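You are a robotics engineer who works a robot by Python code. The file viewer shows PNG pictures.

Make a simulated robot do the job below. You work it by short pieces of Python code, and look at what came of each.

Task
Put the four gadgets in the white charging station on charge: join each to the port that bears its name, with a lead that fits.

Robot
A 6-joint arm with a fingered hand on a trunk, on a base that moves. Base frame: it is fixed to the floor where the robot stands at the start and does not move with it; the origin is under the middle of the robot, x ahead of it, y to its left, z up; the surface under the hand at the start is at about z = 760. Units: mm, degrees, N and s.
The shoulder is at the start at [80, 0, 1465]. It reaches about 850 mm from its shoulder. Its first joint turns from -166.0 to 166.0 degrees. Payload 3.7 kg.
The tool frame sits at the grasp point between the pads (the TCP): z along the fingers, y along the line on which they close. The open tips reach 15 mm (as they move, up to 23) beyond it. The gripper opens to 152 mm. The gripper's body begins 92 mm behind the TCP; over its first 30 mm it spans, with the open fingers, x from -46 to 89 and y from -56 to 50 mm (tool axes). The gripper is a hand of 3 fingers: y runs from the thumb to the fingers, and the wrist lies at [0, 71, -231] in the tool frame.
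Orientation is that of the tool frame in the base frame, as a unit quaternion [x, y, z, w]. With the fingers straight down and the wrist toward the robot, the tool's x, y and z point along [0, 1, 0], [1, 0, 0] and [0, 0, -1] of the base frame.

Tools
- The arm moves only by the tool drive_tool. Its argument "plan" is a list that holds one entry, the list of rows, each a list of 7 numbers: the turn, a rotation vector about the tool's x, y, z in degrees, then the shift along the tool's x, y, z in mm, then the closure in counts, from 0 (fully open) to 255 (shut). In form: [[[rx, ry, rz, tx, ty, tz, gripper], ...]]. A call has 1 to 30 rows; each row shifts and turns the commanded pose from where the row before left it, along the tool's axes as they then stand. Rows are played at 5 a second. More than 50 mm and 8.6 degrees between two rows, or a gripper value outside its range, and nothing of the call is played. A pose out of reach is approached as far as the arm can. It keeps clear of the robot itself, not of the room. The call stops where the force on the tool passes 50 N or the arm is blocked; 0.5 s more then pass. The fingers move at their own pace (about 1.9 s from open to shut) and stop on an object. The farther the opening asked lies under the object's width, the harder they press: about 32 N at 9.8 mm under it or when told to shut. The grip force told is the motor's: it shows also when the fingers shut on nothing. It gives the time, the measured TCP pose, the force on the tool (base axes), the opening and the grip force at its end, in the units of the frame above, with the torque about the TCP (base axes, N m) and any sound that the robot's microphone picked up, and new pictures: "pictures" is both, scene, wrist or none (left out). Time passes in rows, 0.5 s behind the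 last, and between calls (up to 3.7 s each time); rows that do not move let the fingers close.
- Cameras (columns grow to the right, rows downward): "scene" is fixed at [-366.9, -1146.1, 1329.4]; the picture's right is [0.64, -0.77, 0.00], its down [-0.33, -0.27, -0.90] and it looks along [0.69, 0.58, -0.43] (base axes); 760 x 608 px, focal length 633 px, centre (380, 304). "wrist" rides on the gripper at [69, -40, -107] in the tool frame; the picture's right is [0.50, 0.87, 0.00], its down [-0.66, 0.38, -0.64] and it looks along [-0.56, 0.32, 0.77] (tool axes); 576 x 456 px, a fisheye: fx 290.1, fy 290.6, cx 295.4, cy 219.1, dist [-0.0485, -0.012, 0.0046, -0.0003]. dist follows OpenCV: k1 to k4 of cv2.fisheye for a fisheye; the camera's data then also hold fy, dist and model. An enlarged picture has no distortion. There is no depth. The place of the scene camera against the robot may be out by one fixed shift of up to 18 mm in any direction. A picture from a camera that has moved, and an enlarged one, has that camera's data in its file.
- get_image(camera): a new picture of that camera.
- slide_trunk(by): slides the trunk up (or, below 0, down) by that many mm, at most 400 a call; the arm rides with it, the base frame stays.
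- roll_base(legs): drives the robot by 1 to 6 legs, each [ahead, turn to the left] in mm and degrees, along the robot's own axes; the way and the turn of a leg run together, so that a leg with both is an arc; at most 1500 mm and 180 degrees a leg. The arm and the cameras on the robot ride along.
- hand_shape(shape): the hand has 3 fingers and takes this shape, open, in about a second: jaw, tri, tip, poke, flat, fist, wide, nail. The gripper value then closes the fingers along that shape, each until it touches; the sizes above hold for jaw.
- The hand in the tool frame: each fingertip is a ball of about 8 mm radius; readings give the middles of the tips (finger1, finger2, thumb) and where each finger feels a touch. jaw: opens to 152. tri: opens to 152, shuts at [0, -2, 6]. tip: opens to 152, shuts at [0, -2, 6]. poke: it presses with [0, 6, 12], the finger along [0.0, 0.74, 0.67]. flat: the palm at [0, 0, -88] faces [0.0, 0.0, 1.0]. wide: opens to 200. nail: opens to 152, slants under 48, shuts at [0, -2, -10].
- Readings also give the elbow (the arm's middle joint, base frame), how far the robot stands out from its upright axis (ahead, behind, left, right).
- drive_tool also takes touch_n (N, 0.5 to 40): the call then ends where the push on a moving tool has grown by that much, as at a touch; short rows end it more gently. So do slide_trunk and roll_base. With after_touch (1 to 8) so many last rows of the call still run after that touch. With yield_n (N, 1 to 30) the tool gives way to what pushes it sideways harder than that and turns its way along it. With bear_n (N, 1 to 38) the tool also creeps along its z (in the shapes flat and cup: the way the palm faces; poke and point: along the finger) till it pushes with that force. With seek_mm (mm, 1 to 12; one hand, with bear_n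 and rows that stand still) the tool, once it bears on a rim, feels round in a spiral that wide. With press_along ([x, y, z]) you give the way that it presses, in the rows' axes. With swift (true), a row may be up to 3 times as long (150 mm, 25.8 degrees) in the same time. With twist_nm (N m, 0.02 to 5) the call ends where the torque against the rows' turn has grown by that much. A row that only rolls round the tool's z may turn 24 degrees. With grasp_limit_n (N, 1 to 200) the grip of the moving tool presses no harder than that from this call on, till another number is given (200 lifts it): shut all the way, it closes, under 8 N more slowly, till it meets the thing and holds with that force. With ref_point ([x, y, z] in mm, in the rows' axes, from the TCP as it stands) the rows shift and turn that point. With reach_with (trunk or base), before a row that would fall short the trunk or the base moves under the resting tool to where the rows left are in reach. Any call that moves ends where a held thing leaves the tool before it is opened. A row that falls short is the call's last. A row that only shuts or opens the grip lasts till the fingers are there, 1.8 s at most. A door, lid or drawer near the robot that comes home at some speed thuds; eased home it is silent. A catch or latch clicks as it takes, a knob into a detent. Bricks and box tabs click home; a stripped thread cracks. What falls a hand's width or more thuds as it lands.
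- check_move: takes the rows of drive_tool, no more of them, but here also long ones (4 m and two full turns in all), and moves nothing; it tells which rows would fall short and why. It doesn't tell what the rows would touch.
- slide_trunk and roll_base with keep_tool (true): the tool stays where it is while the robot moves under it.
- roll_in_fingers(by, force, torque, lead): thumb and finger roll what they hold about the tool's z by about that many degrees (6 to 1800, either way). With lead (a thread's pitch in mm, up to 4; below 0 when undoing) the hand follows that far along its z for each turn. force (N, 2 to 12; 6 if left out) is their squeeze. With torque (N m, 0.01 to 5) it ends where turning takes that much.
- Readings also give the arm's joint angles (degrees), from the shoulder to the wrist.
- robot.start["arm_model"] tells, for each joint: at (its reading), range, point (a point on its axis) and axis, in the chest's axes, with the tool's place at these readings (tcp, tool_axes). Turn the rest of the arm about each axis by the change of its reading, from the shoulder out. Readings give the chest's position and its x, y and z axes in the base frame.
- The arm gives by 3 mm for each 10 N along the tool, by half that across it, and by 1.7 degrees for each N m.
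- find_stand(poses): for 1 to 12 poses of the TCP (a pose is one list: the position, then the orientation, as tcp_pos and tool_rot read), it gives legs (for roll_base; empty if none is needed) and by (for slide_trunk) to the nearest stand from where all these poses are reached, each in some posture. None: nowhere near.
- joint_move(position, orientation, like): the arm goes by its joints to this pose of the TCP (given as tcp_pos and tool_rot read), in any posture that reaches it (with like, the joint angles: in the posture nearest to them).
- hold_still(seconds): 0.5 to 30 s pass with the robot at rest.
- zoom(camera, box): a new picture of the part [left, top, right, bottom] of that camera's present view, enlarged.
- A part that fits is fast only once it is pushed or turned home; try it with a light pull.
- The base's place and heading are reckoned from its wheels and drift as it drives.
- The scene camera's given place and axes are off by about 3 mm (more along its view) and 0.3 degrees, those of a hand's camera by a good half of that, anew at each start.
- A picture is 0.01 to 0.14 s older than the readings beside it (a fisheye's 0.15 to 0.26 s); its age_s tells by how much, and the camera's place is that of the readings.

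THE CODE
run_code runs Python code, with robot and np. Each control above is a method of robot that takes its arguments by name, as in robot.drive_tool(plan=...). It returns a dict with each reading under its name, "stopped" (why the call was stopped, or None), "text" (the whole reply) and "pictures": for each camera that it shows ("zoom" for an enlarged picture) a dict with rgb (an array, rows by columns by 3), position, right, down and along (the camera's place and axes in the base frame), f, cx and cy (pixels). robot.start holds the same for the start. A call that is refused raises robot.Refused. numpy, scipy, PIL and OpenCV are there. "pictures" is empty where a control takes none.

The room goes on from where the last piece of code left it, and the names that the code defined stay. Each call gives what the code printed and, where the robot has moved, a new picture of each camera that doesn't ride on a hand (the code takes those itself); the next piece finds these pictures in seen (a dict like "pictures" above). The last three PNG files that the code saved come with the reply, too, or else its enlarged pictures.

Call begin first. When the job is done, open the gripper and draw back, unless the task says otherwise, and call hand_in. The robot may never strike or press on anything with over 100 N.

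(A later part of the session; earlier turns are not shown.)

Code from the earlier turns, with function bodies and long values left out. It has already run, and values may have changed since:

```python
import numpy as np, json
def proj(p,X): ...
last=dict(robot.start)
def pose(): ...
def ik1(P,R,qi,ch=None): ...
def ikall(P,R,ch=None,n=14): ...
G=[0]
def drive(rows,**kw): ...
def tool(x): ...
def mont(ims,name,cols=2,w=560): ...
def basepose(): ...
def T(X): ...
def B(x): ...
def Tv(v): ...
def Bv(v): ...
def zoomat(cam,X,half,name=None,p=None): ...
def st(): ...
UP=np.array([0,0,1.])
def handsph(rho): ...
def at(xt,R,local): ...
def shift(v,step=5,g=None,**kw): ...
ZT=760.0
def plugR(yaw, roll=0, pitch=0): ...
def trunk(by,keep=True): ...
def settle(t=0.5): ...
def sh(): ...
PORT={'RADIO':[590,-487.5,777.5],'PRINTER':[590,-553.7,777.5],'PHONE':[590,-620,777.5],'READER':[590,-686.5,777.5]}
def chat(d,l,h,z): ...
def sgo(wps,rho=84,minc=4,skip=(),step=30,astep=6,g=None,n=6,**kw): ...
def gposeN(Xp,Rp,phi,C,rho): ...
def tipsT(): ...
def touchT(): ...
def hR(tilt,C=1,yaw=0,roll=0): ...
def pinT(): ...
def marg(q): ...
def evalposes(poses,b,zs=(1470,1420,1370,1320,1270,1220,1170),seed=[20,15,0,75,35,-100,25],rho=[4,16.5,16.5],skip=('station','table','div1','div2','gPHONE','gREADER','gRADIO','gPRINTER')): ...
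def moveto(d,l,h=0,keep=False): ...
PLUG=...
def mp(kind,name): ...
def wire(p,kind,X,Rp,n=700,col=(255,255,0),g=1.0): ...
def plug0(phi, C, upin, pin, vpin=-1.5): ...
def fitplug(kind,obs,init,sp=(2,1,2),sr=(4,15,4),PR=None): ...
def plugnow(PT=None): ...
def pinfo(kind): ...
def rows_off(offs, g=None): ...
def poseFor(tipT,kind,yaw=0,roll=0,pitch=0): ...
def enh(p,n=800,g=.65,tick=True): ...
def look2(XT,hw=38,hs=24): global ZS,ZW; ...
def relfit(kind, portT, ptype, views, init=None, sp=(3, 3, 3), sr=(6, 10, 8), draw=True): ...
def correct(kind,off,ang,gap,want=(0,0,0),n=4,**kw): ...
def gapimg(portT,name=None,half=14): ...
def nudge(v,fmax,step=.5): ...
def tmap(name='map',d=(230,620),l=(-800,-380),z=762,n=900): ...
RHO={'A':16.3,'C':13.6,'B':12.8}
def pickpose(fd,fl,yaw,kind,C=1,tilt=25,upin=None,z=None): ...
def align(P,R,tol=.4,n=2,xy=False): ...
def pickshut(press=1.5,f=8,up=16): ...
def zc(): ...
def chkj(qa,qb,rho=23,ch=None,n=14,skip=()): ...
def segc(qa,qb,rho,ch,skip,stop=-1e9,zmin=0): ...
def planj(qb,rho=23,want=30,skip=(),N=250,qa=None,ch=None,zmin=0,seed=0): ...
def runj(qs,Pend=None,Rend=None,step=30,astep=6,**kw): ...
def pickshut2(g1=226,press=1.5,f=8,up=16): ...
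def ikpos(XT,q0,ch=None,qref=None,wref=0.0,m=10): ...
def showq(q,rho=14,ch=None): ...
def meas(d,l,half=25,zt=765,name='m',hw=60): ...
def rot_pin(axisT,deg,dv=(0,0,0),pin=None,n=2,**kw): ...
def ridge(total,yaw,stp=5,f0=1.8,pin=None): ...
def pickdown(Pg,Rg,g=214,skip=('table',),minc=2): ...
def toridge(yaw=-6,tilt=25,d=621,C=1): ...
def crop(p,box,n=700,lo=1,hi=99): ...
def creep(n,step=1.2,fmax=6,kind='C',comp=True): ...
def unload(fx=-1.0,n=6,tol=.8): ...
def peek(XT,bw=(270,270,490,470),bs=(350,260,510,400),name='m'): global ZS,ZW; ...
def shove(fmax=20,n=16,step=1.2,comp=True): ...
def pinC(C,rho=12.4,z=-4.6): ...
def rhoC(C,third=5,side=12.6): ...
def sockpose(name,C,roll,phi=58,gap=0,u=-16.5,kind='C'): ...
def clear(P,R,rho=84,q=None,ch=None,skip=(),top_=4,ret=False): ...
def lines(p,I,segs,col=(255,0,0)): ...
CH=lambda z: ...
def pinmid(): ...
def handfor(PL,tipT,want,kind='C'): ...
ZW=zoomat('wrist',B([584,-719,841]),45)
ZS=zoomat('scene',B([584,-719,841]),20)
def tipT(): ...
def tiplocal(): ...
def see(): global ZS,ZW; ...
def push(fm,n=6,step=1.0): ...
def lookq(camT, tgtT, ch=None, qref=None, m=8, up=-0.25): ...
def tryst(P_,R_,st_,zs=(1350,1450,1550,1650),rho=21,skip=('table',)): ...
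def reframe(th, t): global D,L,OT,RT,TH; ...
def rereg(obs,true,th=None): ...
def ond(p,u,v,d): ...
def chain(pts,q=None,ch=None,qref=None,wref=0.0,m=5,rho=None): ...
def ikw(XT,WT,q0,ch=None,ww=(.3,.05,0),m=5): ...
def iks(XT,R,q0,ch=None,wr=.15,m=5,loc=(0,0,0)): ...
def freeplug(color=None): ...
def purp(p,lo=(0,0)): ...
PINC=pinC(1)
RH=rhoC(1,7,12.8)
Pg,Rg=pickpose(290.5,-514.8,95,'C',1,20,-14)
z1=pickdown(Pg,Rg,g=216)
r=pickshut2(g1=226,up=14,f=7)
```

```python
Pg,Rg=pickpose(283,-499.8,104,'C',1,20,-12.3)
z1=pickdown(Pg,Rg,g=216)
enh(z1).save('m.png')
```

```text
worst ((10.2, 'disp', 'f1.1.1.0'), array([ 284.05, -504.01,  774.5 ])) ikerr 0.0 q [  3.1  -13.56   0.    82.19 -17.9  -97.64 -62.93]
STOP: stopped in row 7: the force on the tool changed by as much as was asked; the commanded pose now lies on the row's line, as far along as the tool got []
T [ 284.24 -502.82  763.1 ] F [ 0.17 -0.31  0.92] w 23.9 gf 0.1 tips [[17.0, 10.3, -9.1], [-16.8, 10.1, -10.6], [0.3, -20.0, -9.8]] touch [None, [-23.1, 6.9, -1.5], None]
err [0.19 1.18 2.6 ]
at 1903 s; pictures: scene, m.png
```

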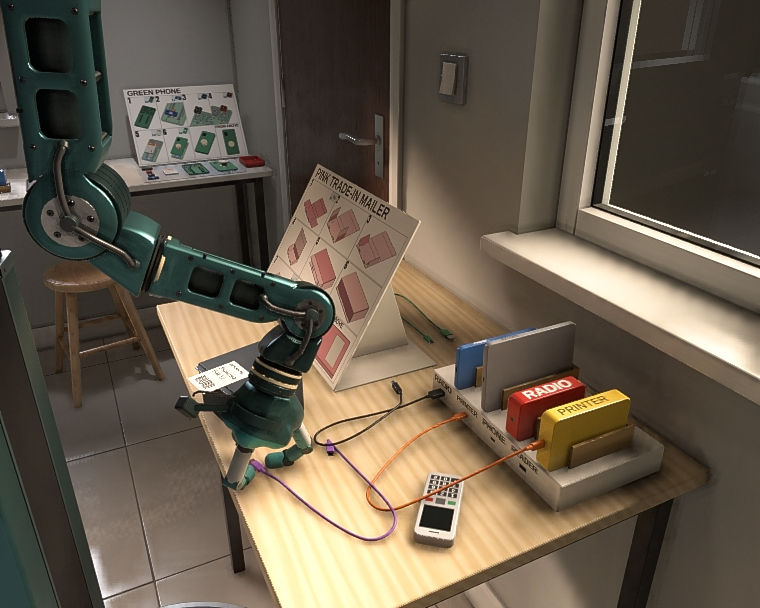

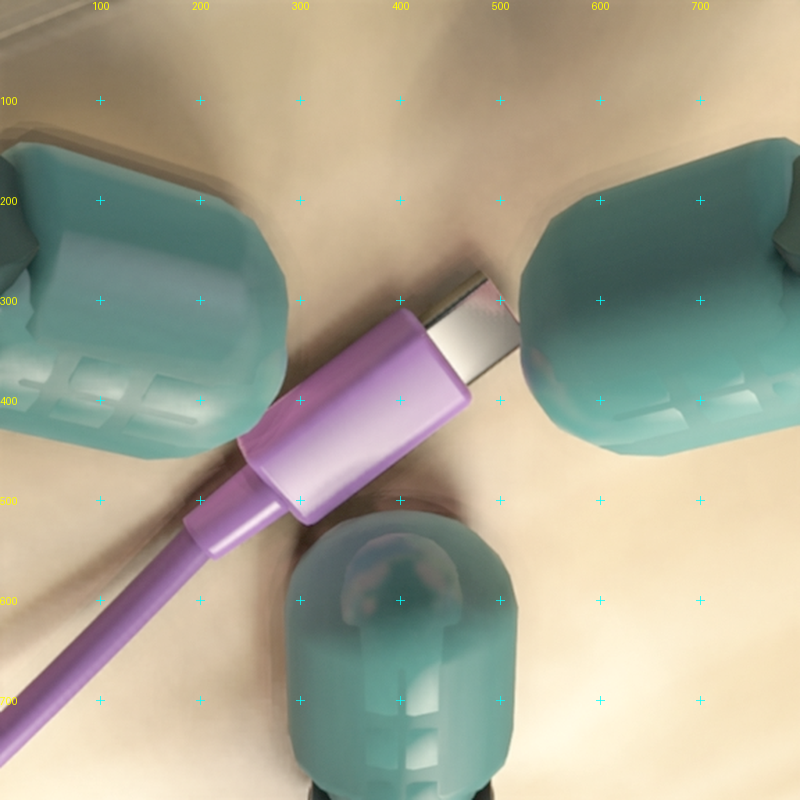

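```python
shift([.2,-.9,.8],step=1);settle();print(Tv(pose()[0]-Pg))
G[0]=226;drive([[0,0,0,0,0,0,226]]*3,grasp_limit_n=5);shift([0,0,-5],step=.8,touch_n=2);settle();print(Tv(pose()[0]-Pg));z1=zoomat('wrist',tool([0,0,-5]),70)
r=pickshut(1.5,7,14);print(Tv(pose()[0]-Pg))
mont([enh(z1),enh(r[1])],'m',w=700)
```

```text
[-0.75 -0.8   3.7 ]
STOP: stopped in row 4: the force on the tool changed by as much as was asked; the commanded pose now lies on the row's line, as far along as the tool got []
[-0.3   0.84  3.8 ]
T [ 283.75 -503.52  762.8 ] F [ 0.42 -0.42  1.85] w 9.1 gf 4.6 tips [[10.2, 6.0, -10.0], [-11.1, 6.3, -10.0], [0.1, -12.6, -9.8]] touch [[4.0, 4.3, -2.9], [-9.5, 0.9, -5.1], [-3.6, -9.9, -5.1]]
T [ 283.76 -504.25  775.8 ] F [ 0.01  0.26 -0.15] w 9.1 gf 6.8 tips [[9.4, 6.3, -10.8], [-11.1, 6.3, -10.0], [0.1, -12.6, -9.8]] touch [[4.1, 4.2, -3.0], [-7.8, 1.3, -6.5], [-3.8, -7.6, -4.9]]
[-0.29 -0.24 15.3 ]
at 1911 s; pictures: scene, m.png
```

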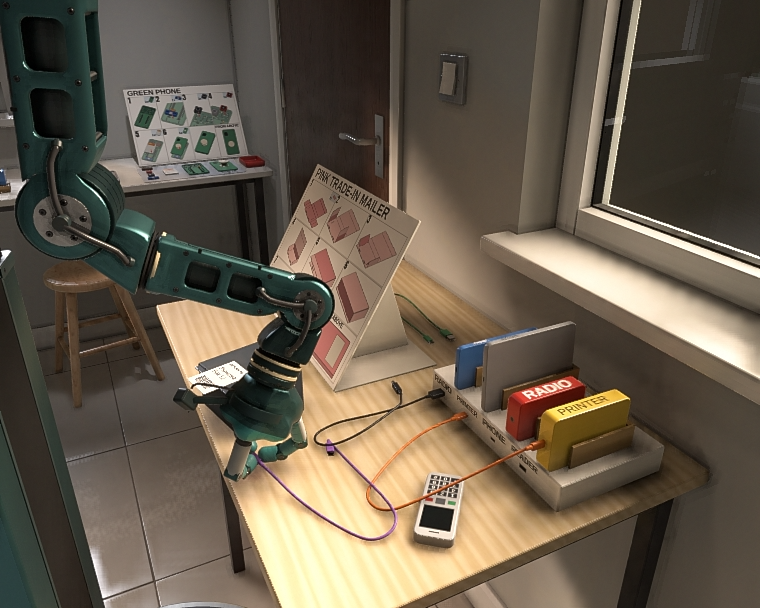

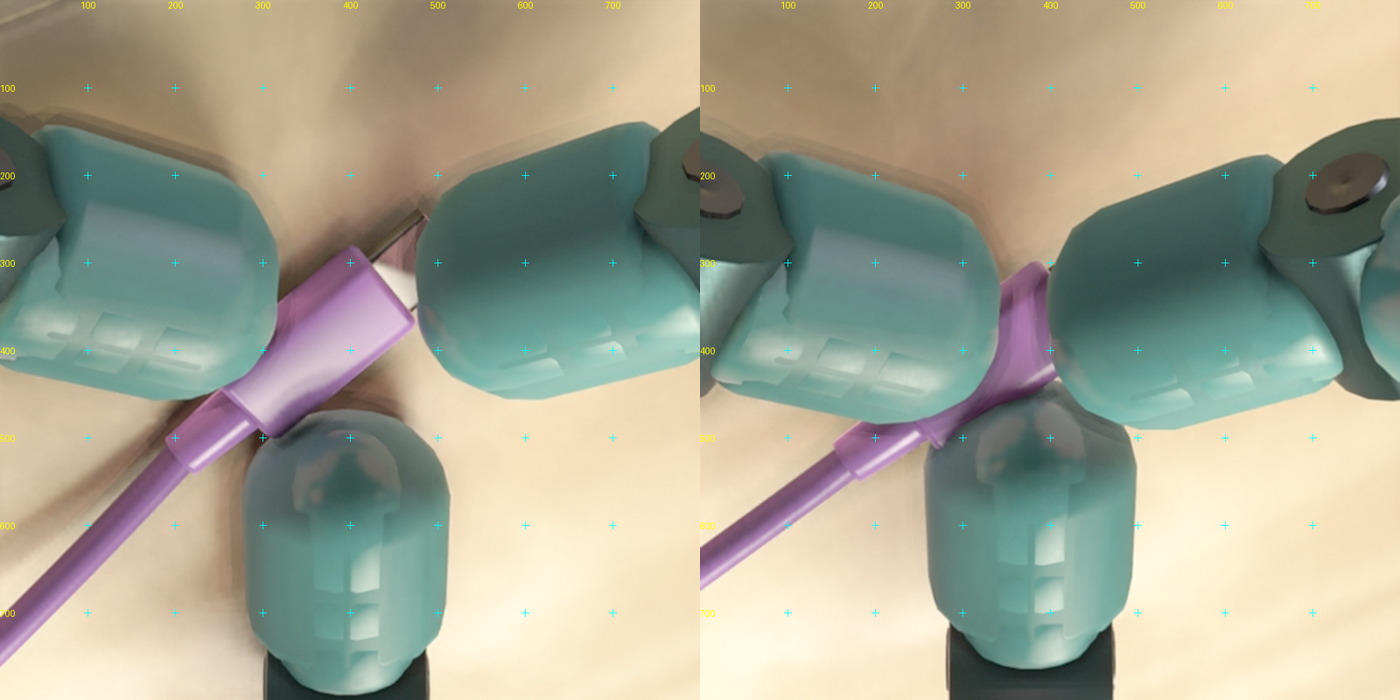

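```python
shift([14,-14,60],step=8)
R_=hR(25,1,yaw=-6);P_=at([530,-521.5,897],R_,PINC)
q,e=ik1(P_,R_,np.array([1,10,0,80,34,-95,44.]))
qs,c=planj(q,RH,30);assert c>20
runj(qs,P_,R_,step=12,astep=3)
toridge();print(tipsT())
t=tipsT();m=(t[1,1]+t[2,1])/2
nudge([0,np.clip(-521-m,-2,2),.4],4);nudge([0,0,-1.3],4)
drive([[0,0,0,0,0,0,255]],grasp_limit_n=2);settle();sh()
ridge(20,-6,f0=3);ims=[enh(zoomat('wrist',tool(PINC),70)),enh(zoomat('scene',tool(PINC),30))]
mont(ims,'m',w=650)
```

```text
plan clear 47.0 [array([  5.,   1.,   0.,  94.,  34., -99.,  45.])] [array([ 537.52, -522.29,  895.45])]
worst ((11.7, 'gREADER', 'f2.1.0.7'), array([ 628.52, -521.59,  889.45])) ikerr 0.0 q [  1.33  16.48   0.    72.1   33.81 -90.99  44.96]
STOP: stopped in row 12: the force on the tool changed by as much as was asked; the commanded pose now lies on the row's line, as far along as the tool got []
T [ 629.7  -521.16  876.4 ] F [ 0.39 -0.23  0.24] w 8.7 gf 4.9 tips [[9.9, 5.9, -9.3], [-10.3, 5.4, -10.1], [0.1, -12.6, -9.8]] touch [[3.6, 3.9, -3.0], [-7.8, 1.0, -6.4], [-4.0, -7.4, -5.1]]
pinch [ 622.17 -520.4   877.92]
[[ 636.12 -521.95  889.72]
 [ 618.84 -529.94  882.9 ]
 [ 621.05 -509.27  882.61]]
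[ 629.54 -521.64  876.1 ] F [0.51 0.53 0.68] w 8.7 gf 5.0 [array([ 632.87, -523.44,  881.5 ]), array([ 620.62, -525.38,  878.19]), array([ 620.19, -515.43,  877.61])] None [] []
[ 629.48 -521.55  875.7 ] F [0.11 0.12 1.8 ] w 8.8 gf 6.9 [array([ 632.4 , -522.11,  880.08]), array([ 621.41, -525.69,  877.98]), array([ 621.26, -516.57,  877.14])] None [] []
T [ 629.48 -521.55  875.7 ] F [ 0.44 -0.11  2.39] w 9.5 gf 2.1 tips [[10.3, 5.9, -11.3], [-10.1, 6.2, -10.4], [0.1, -12.6, -9.8]] touch [[4.8, 4.1, -3.4], [-7.6, 0.5, -6.1], [-3.9, -8.9, -5.0]]
30 [ 621.92 -521.21  877.34] F [0.25 0.68 2.43] 9.0 2.1 [None, [-8.1, 0.3, -6.9], [-4.3, -9.2, -5.8]]
35 [ 622.4  -521.81  876.02] F [-0.06  0.08  2.96] 9.0 2.1 [None, [-9.8, 0.9, -6.3], [-3.9, -9.3, -6.0]]
40 [ 621.99 -520.99  877.49] F [0.1  0.32 3.29] 9.0 2.0 [None, [-9.4, 0.3, -7.2], [-3.7, -8.7, -5.7]]
45 [ 622.34 -521.77  876.2 ] F [-0.03  0.19  2.66] 9.0 2.1 [None, [-7.9, 0.1, -6.5], [-4.4, -8.6, -7.2]]
at 1946 s; pictures: scene, m.png
```

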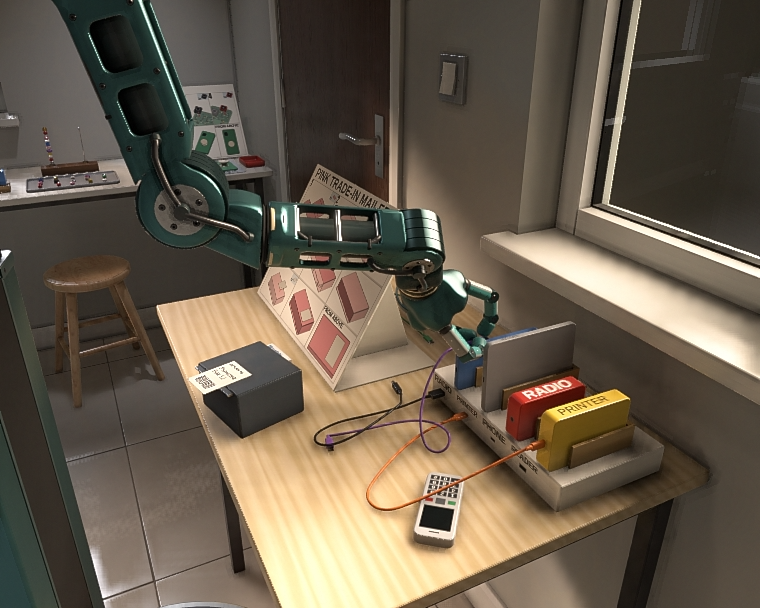

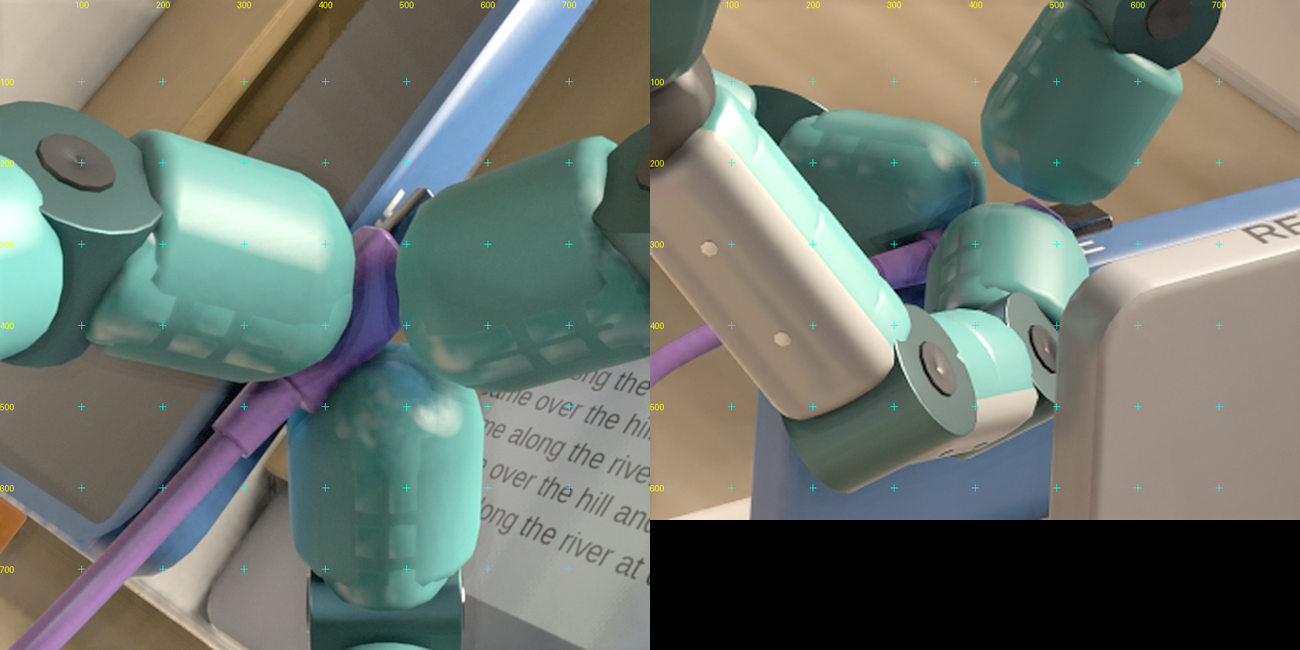

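```python
ridge(25,-6,f0=4)
ims=[enh(zoomat('wrist',tool(PINC),70)),enh(zoomat('scene',tool(PINC),30))]
drive([[0,0,0,0,0,0,255]]*3,grasp_limit_n=8);settle();sh()
shift([0,0,18],step=2);settle();sh()
mont(ims+[enh(zoomat('wrist',tool(PINC),70)),enh(zoomat('scene',tool(PINC),30))],'m',w=650)
```

```text
50 [ 621.91 -522.06  877.35] F [-0.02  0.84  3.32] 9.0 1.9 [None, [-8.4, -0.4, -5.9], [-4.3, -9.3, -7.3]]
55 [ 622.08 -521.69  876.62] F [0.48 0.43 4.28] 9.2 1.6 [None, [-9.4, -0.2, -8.1], [-4.1, -7.8, -8.8]]
60 [ 622.28 -520.78  876.87] F [-0.54  0.39  4.6 ] 9.3 2.1 [None, [-9.0, -0.2, -8.1], [-4.4, -8.3, -7.7]]
65 [ 622.8  -520.79  877.65] F [-0.31 -0.29  4.72] 9.3 2.3 [None, [-8.6, -0.2, -7.3], [-3.7, -8.6, -7.9]]
70 [ 621.01 -521.78  877.58] F [-0.83 -0.    3.28] 9.4 1.8 [None, [-9.5, -0.3, -7.0], [-4.0, -8.9, -8.5]]
T [ 627.58 -522.5   881.6 ] F [ 0.31 -0.01  2.78] w 8.3 gf 8.0 tips [[4.9, 3.4, -14.3], [-10.9, 5.8, -10.0], [0.1, -12.6, -9.8]] touch [None, [-8.0, 1.2, -5.6], [-4.7, -8.1, -8.4]]
T [ 628.51 -521.73  897.6 ] F [ 0.08 -0.22  0.06] w 8.7 gf 3.8 tips [[8.2, 5.6, -12.0], [-10.9, 5.8, -10.0], [-0.1, -14.0, -9.9]] touch [None, [-9.4, -0.3, -7.9], [-3.9, -9.0, -9.1]]
at 1956 s; pictures: scene, m.png
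```

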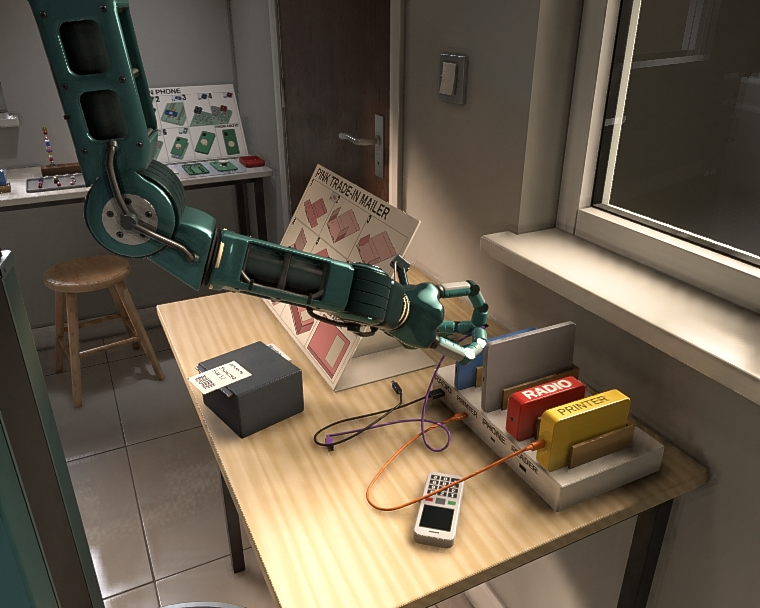

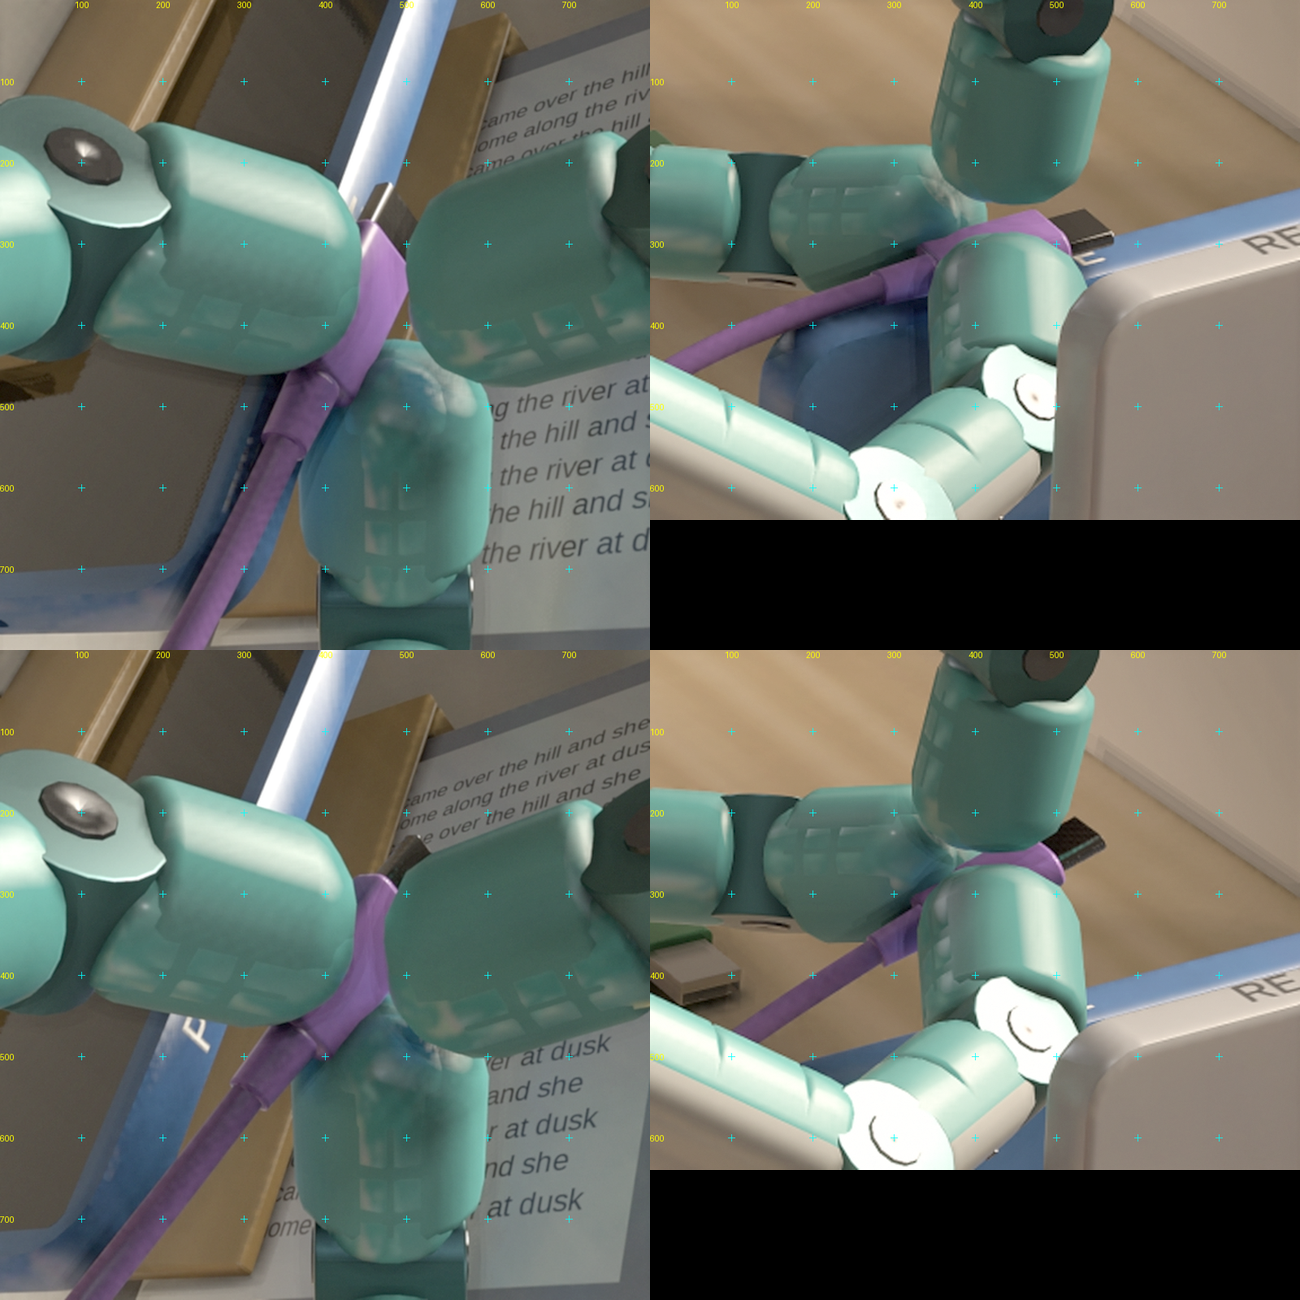

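```python
drive([[0,0,0,0,0,0,255]]*3,grasp_limit_n=10);settle();sh()
PINC=pinC(1,z=-8);RH=rhoC(1,8,12.8)
R_=hR(56,1);P_=at([590-15-6.6,-620,777.5],R_,PINC)
S_,N=handsph(RH)
for s,n in zip(S_,N):
    if n[-3:] in('0.0','1.0') or n in('cam','neck'): print(n,T(P_+R_@s[:3]).round(),s[3])
for z in (1470,1400):
  for q in ikall(P_,R_,chat(*basepose(),z)): print(z,q.round(),clear(P_,R_,RH,q,chat(*basepose(),z),top_=6))
```

```text
T [ 628.57 -521.82  897.6 ] F [-0.1   0.14 -0.19] w 7.8 gf 6.0 tips [[5.6, 3.2, -12.4], [-10.9, 5.8, -10.0], [0.0, -13.2, -9.3]] touch [None, [-9.2, 0.3, -8.1], [-3.7, -7.9, -7.7]]
f1.0.0.0 [ 575. -620.  790.] 8.5
f1.0.1.0 [ 579. -620.  812.] 11.0
f1.1.0.0 [ 579. -620.  812.] 11.0
f1.1.1.0 [ 568. -620.  851.] 12.0
f1.2.0.0 [ 568. -620.  851.] 12.0
f1.2.1.0 [ 525. -620.  863.] 12.0
f2.0.0.0 [ 567. -631.  778.] 8.5
f2.0.1.0 [ 554. -649.  775.] 11.0
f2.1.0.0 [ 554. -649.  775.] 11.0
f2.1.1.0 [ 522. -669.  782.] 12.0
f2.2.0.0 [ 522. -669.  782.] 12.0
f2.2.1.0 [ 491. -655.  813.] 12.0
f3.0.0.0 [ 567. -609.  778.] 8.5
f3.0.1.0 [ 554. -591.  775.] 11.0
f3.1.0.0 [ 554. -591.  775.] 11.0
f3.1.1.0 [ 522. -571.  782.] 12.0
f3.2.0.0 [ 522. -571.  782.] 12.0
f3.2.1.0 [ 491. -585.  813.] 12.0
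cam [ 509. -546.  876.] 18.0
neck [ 450. -633.  874.] 40.0
neck [ 435. -650.  896.] 36.0
neck [ 420. -668.  918.] 38.0
1400 [ 28.   6.   0.  62.  48. -76. -13.] [(1.4, 'handset', 'f2.1.1.0'), (2.7, 'station', 'f1.0.0.7'), (4.1, 'table', 'f3.0.1.0'), (13.9, 'gRADIO', 'f1.0.1.0'), (20.0, 'gREADER', 'f1.0.1.0'), (20.7, 'pO', 'f3.1.0.3')]
at 1958 s; pictures: scene
```

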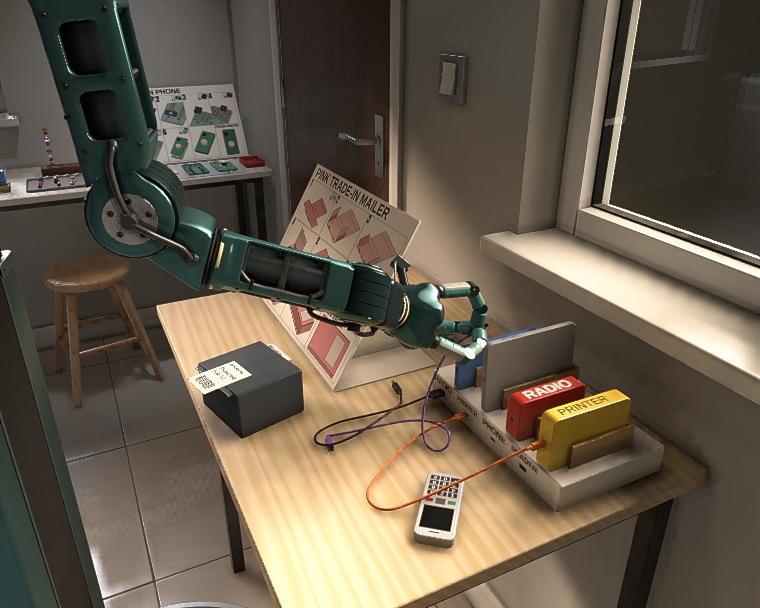

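```python
R_=hR(56,1)
sgo([(pose()[0]+Bv([-50,0,5]),pose()[1]),(at([470,-600,900],R_,PINC),R_)],rho=RH,step=12,astep=3)
trunk(-75)
sgo([(at([450,-620,860],R_,PINC),R_),(at([545,-620,815],R_,PINC),R_),(at([561,-620,793],R_,PINC),R_)],rho=RH,step=10,astep=3,touch_n=3);settle();sh();st()
look2([578,-620,786],45,24)
```

```text
worst ((13.7, 'gPHONE', 'f2.0.0.3'), array([ 620.24, -521.82,  898.43])) ikerr 0.0 q [ 41.12 -11.74   0.    93.42  44.46 -93.92 -12.19]
trunk None 1399.2
worst ((9.0, 'handset', 'f2.1.1.0'), array([ 571.1 , -620.  ,  793.67])) ikerr 0.0 q [ 29.3    3.73   0.    69.48  46.93 -79.76 -10.16]
T [ 569.38 -617.71  794.9 ] F [-0.04 -0.06  0.1 ] w 7.5 gf 4.4 tips [[6.4, 3.8, -12.3], [-11.0, 5.6, -9.6], [0.0, -13.2, -9.3]] touch [None, [-9.2, 0.6, -8.0], [-3.5, -7.7, -7.5]]
T [ 569.38 -617.71  794.9 ] zdir [ 0.83  0.   -0.56] ydir [ 0.28 -0.87  0.41] F [-0.89  0.24 -0.4 ] w 7.5 gf 4.4 q [28.9, 3.3, 0.0, 70.3, 46.8, -79.9, -9.5]
at 1972 s; pictures: scene, zw.png, zs.png
```

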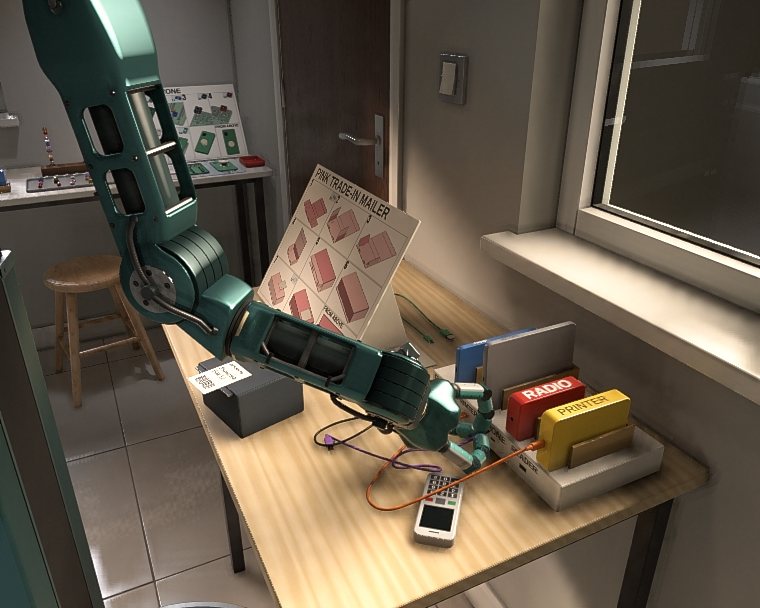

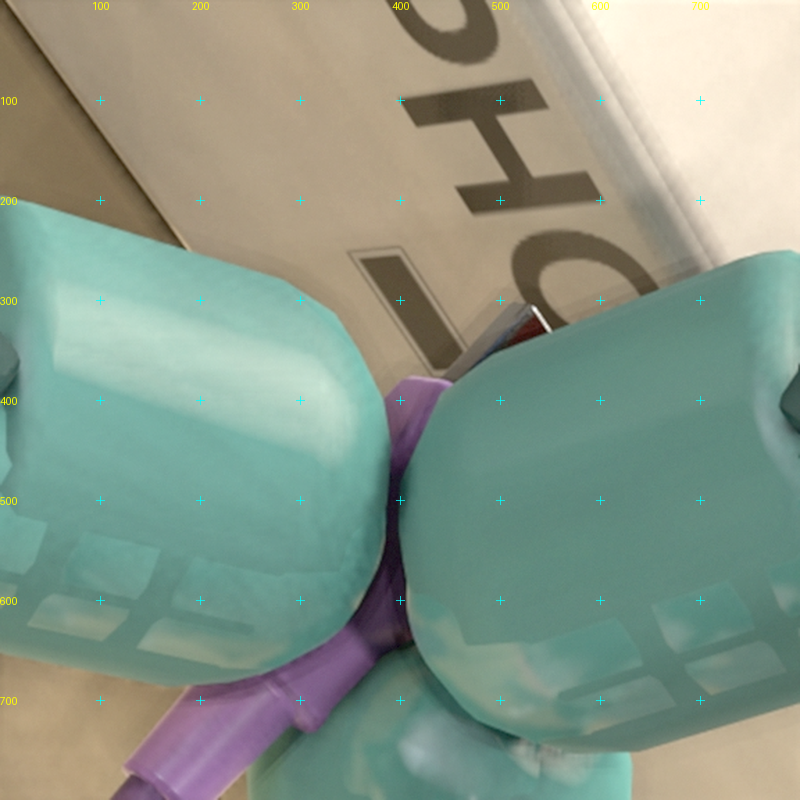

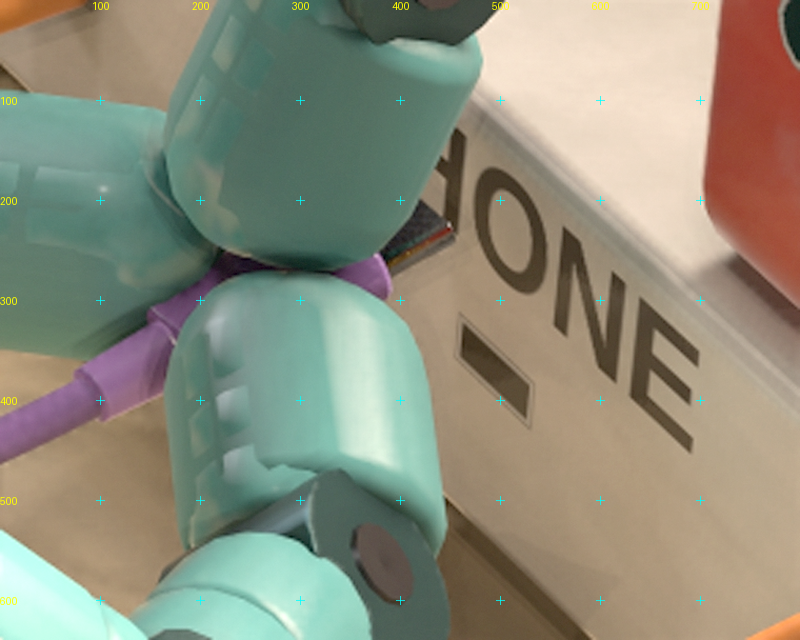

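```python
PLG=plug0(50,1,-14,PINC,.5)
views=[(ZS,{'tl':(464,322),'tr':(529,386),'br':(527,418),'bl':(461,352)},{'tip_tr':(453,222),'tip_br':(452,243),'L_br':(392,278),'relief':(88,398)}),
       (ZW,{'tl':(400,255),'bl':(357,257),'br':(437,369)},{'tip_tl':(536,305),'tip_bl':(511,304),'L_bl':(448,369),'relief':(160,797)})]
PLG,off,ang=relfit('C',PORT['PHONE'],'C',views,sp=(3,2,3),sr=(6,10,6))
X,Rp=plugnow();print('pinch in plug',Rp.T@(tool(PINC)-X))
```

```text
tip-port [-7.64  2.5  17.79] yaw,pitch,roll [ 0.33 14.91 -4.06] maxres 5.8 camoff [array([1.06, 0.13, 0.53]), array([ 5.35, -1.59, -6.51])]
pinch in plug [-15.96  -0.43   4.93]
at 1972 s; pictures: m.png
```

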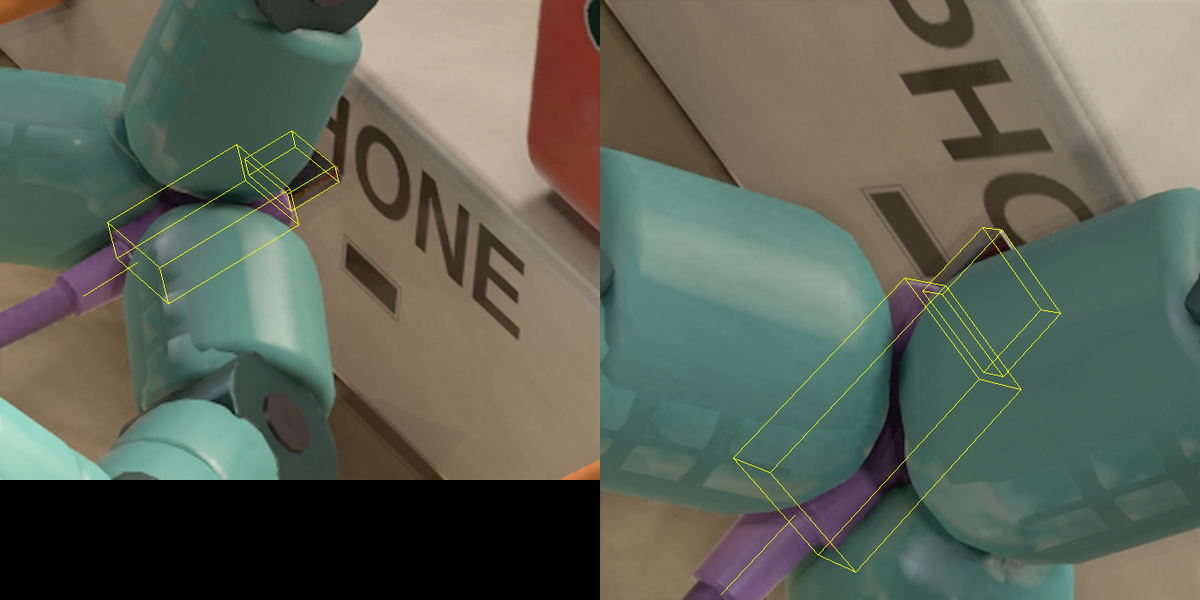

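```python
ZW=zoomat('wrist',tool(PINC)+Bv([4,0,-2]),62);enh(ZW).save('zw.png');crop(ZS,(60,160,560,440),1000).save('zs.png')
```

```text
at 1972 s; pictures: zw.png, zs.png
```

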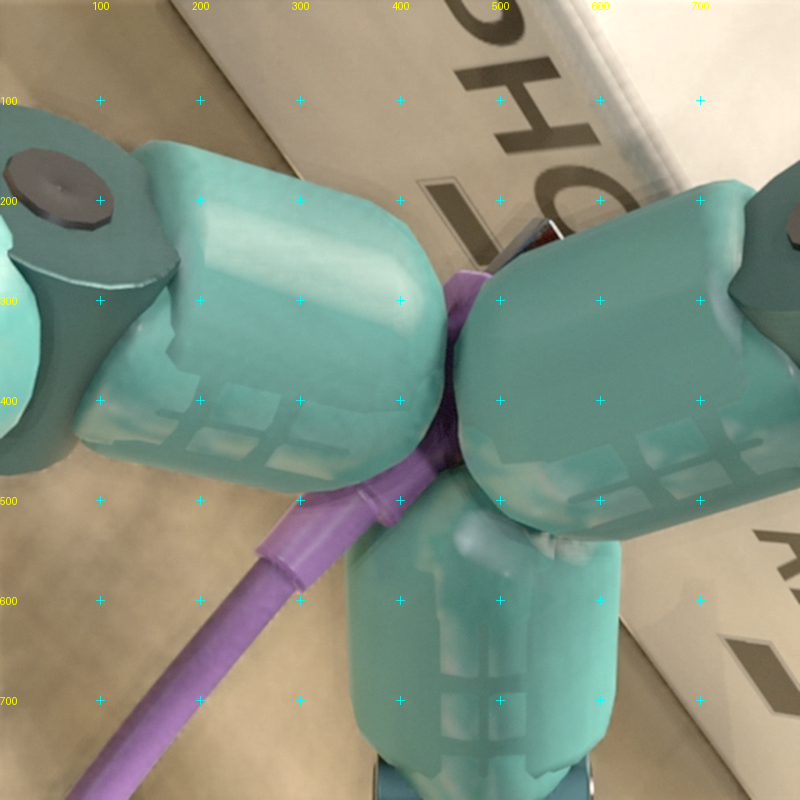

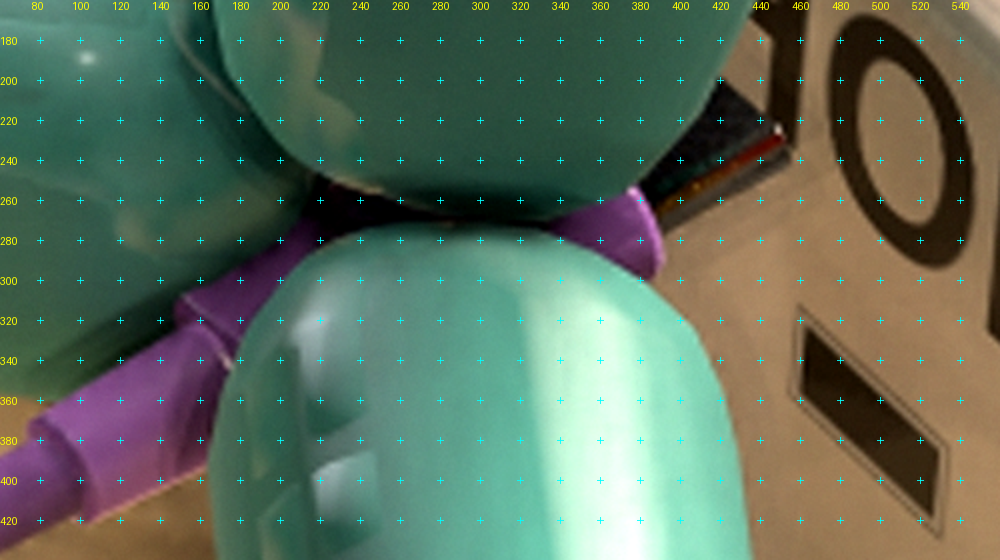

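```python
PLG=plug0(46,1,-14,PINC,.5)
views=[(ZS,{'tl':(464,322),'tr':(529,386),'br':(527,418),'bl':(461,352)},{'tip_tr':(451,222),'tip_br':(456,241),'L_br':(392,278),'relief':(88,398),'br_tl':(147,308)}),
       (ZW,{'tl':(455,183),'bl':(424,184),'br':(484,265)},{'tip_tl':(552,218),'tip_bl':(534,217),'L_bl':(488,265),'relief':(281,568)})]
PLG,off,ang=relfit('C',PORT['PHONE'],'C',views,sp=(2,1,1.2),sr=(6,10,6))
X,Rp=plugnow();print('pinch in plug',Rp.T@(tool(PINC)-X))
for pt in (4,8,12,15):
  for gap in (2,-1.3):
    P_,R_=handfor(PLG,np.array(PORT['PHONE'])-[gap,0,0],(0,pt,-1));q,e=ik1(P_,R_,np.array(last['joint angles']))
    print(pt,gap,round(np.degrees(np.arccos(-R_[2,2]))),q.round(0),round(e,1),clear(P_,R_,rhoC(1,7,12.8),q,top_=3))
```

```text
tip-port [-7.47  2.4  17.76] yaw,pitch,roll [ 0.29 15.71 -6.48] maxres 6.7 camoff [array([ 0.93, -0.  ,  0.63]), array([ 4.65, -1.03, -5.73])]
pinch in plug [-16.05  -0.6    5.31]
4 2 44 [ 27.  11.   0.  63.  43. -87.   1.] 0.0 [(1.3, 'station', 'f1.0.0.7'), (5.7, 'handset', 'f2.1.1.0'), (6.8, 'gRADIO', 'f1.1.1.0')]
4 -1.3 44 [ 27.  11.   0.  62.  43. -87.   1.] 0.0 [(-1.9, 'station', 'f1.0.0.7'), (4.7, 'gRADIO', 'f1.1.1.0'), (7.9, 'handset', 'f2.1.1.0')]
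8 2 48 [ 29.  10.   0.  61.  45. -85.  -4.] 0.0 [(2.1, 'handset', 'f2.1.1.0'), (3.0, 'station', 'f1.0.1.0'), (5.5, 'table', 'f2.0.1.0')]
8 -1.3 48 [ 28.  11.   0.  61.  45. -85.  -4.] 0.0 [(-0.2, 'station', 'f1.0.0.7'), (4.6, 'handset', 'f2.1.1.0'), (5.5, 'table', 'f2.0.1.0')]
12 2 52 [ 30.   9.   0.  59.  48. -83. -10.] 0.0 [(-0.5, 'handset', 'f2.1.1.0'), (2.9, 'table', 'f2.0.1.0'), (4.5, 'station', 'f1.0.1.0')]
12 -1.3 52 [ 30.  10.   0.  59.  48. -82. -10.] 0.0 [(1.6, 'station', 'f1.0.0.7'), (2.4, 'handset', 'f2.1.1.0'), (2.9, 'table', 'f2.0.1.0')]
15 2 55 [ 31.   9.   0.  57.  50. -81. -14.] 0.0 [(-1.1, 'handset', 'f2.2.0.3'), (0.9, 'table', 'f2.0.1.0'), (5.7, 'station', 'f1.0.1.0')]
15 -1.3 55 [ 31.  10.   0.  57.  50. -81. -14.] 0.0 [(-0.7, 'handset', 'f2.2.0.3'), (0.9, 'table', 'f2.0.1.0'), (2.9, 'station', 'f1.0.1.0')]
at 1972 s; pictures: m.png
```

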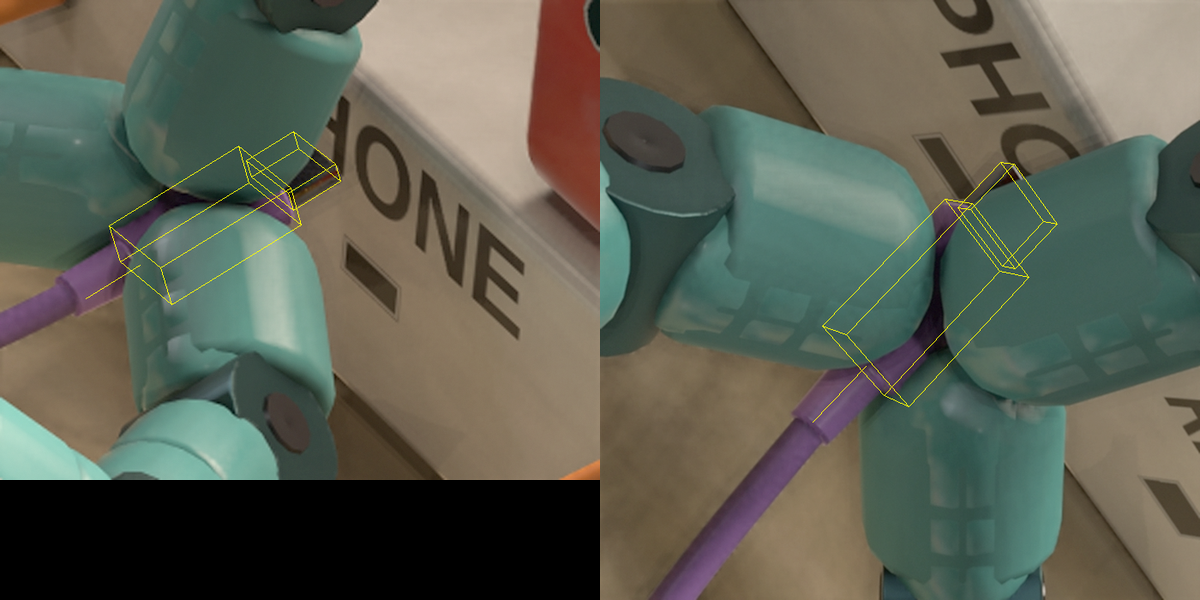

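```python
PLUG['C'].update(Lb=18.5,Ls=6.8,Lr=8.5)
def mp(kind,name):
    m=PLUG[kind]
    if name=='relief': return np.array([-m['Lb']-m.get('Lr',7.5),0,0])
    if name=='relief0': return np.array([-m['Lb'],0,0])
    if name=='tip': return np.array([m['Ls'],0,0])
    part,sd=name.split('_');s={'l':1,'r':-1,'c':0}[sd[1]];v={'t':1,'b':-1,'c':0}[sd[0]]
    if part in('tip','sb'): return np.array([m['Ls'] if part=='tip' else 0,s*m['ws']/2,v*m['ts']/2])
    return np.array([0 if part=='bf' else -m['Lb'],s*(m['w']/2-.3),v*(m['t']/2-.3)])
PLG=plug0(46,1,-14,PINC,.5)
views=[(ZS,{'tl':(464,322),'tr':(529,386),'br':(527,418),'bl':(461,352)},{'tip_tr':(451,222),'tip_br':(456,241),'L_br':(392,278),'relief':(88,398)}),
       (ZW,{'tl':(455,183),'bl':(424,184),'br':(484,265)},{'tip_tl':(552,218),'tip_bl':(534,217),'L_bl':(488,265),'relief':(281,568)})]
PLG,off,ang=relfit('C',PORT['PHONE'],'C',views,sp=(2,1,1.2),sr=(6,10,6))
X,Rp=plugnow();print('pinch in plug',Rp.T@(tool(PINC)-X))
for n,uv in views[1][1].items(): pass
print([ (proj(ZW,tool(t))*800/ZW['rgb'].shape[1]).round() for t in last['fingertips']],(proj(ZW,B(PORT['PHONE']))*800/ZW['rgb'].shape[1]).round(),(proj(ZS,B(PORT['PHONE']))*800/ZS['rgb'].shape[1]).round(),[ (proj(ZS,tool(t))*800/ZS['rgb'].shape[1]).round() for t in last['fingertips']])
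```

```text
tip-port [-7.42  2.32 17.92] yaw,pitch,roll [-0.32 13.92 -3.81] maxres 2.3 camoff [array([1.03, 0.1 , 0.53]), array([ 1.7 ,  1.39, -1.95])]
pinch in plug [-16.09  -0.46   4.47]
[array([561., 411.]), array([460., 552.]), array([306., 352.])] [453. 201.] [505. 360.] [array([258., 140.]), array([262., 357.]), array([114., 214.])]
at 1972 s; pictures: m.png
```

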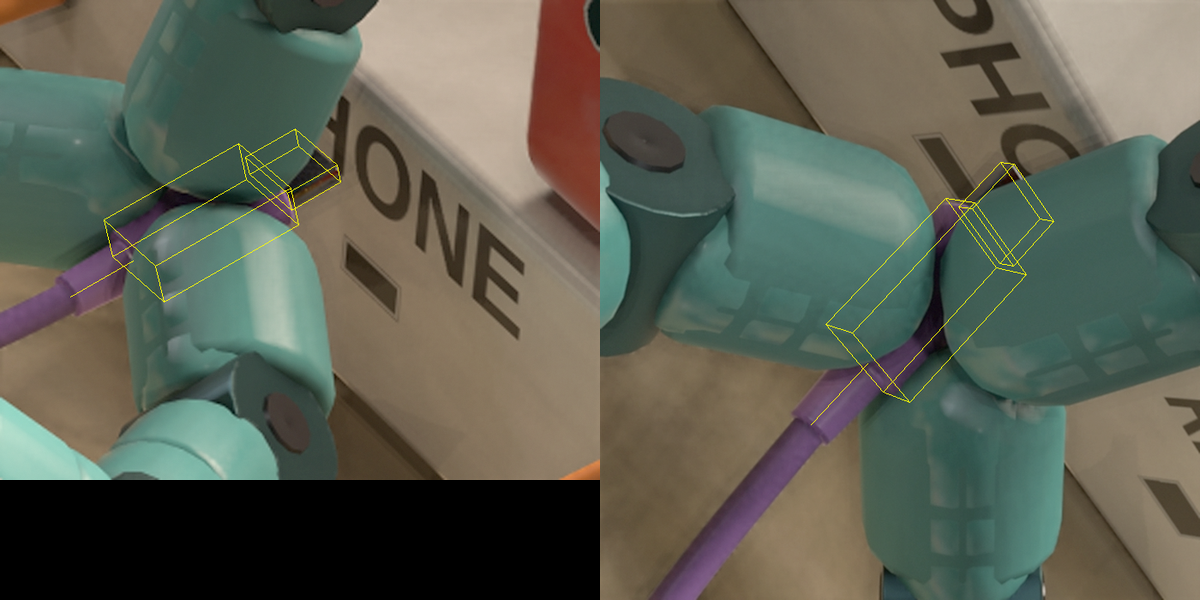

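```python
correct('C',off,ang,3+0,want=(0,9,-1),n=10,touch_n=2);settle();sh();st();pinfo('C')
def seeP(XT,bw=(250,200,560,480),bs=(330,240,560,420)):
    global ZW,ZS
    ZW=zoomat('wrist',B(XT),40);ZS=zoomat('scene',B(XT),18)
    return [crop(ZS,bs,700),crop(ZW,bw,700)]
mont(seeP([588,-620,778]),'m',w=700)
```

```text
T [ 575.39 -620.99  778.  ] F [-0.23 -0.41 -0.01] w 7.5 gf 4.4 tips [[6.4, 3.8, -12.3], [-11.0, 5.6, -9.6], [0.0, -13.2, -9.3]] touch [None, [-8.4, 1.3, -8.3], [-4.3, -8.0, -7.5]]
T [ 575.39 -620.99  778.  ] zdir [ 0.78  0.04 -0.63] ydir [ 0.32 -0.88  0.35] F [-0.49 -0.34 -0.5 ] w 7.5 gf 4.4 q [28.4, 8.0, 0.0, 62.7, 45.4, -81.3, -7.7]
tip [ 588.59 -620.78  777.47] yaw,pitch,roll [-0.05  9.34 -1.26]
at 1975 s; pictures: scene, m.png
```

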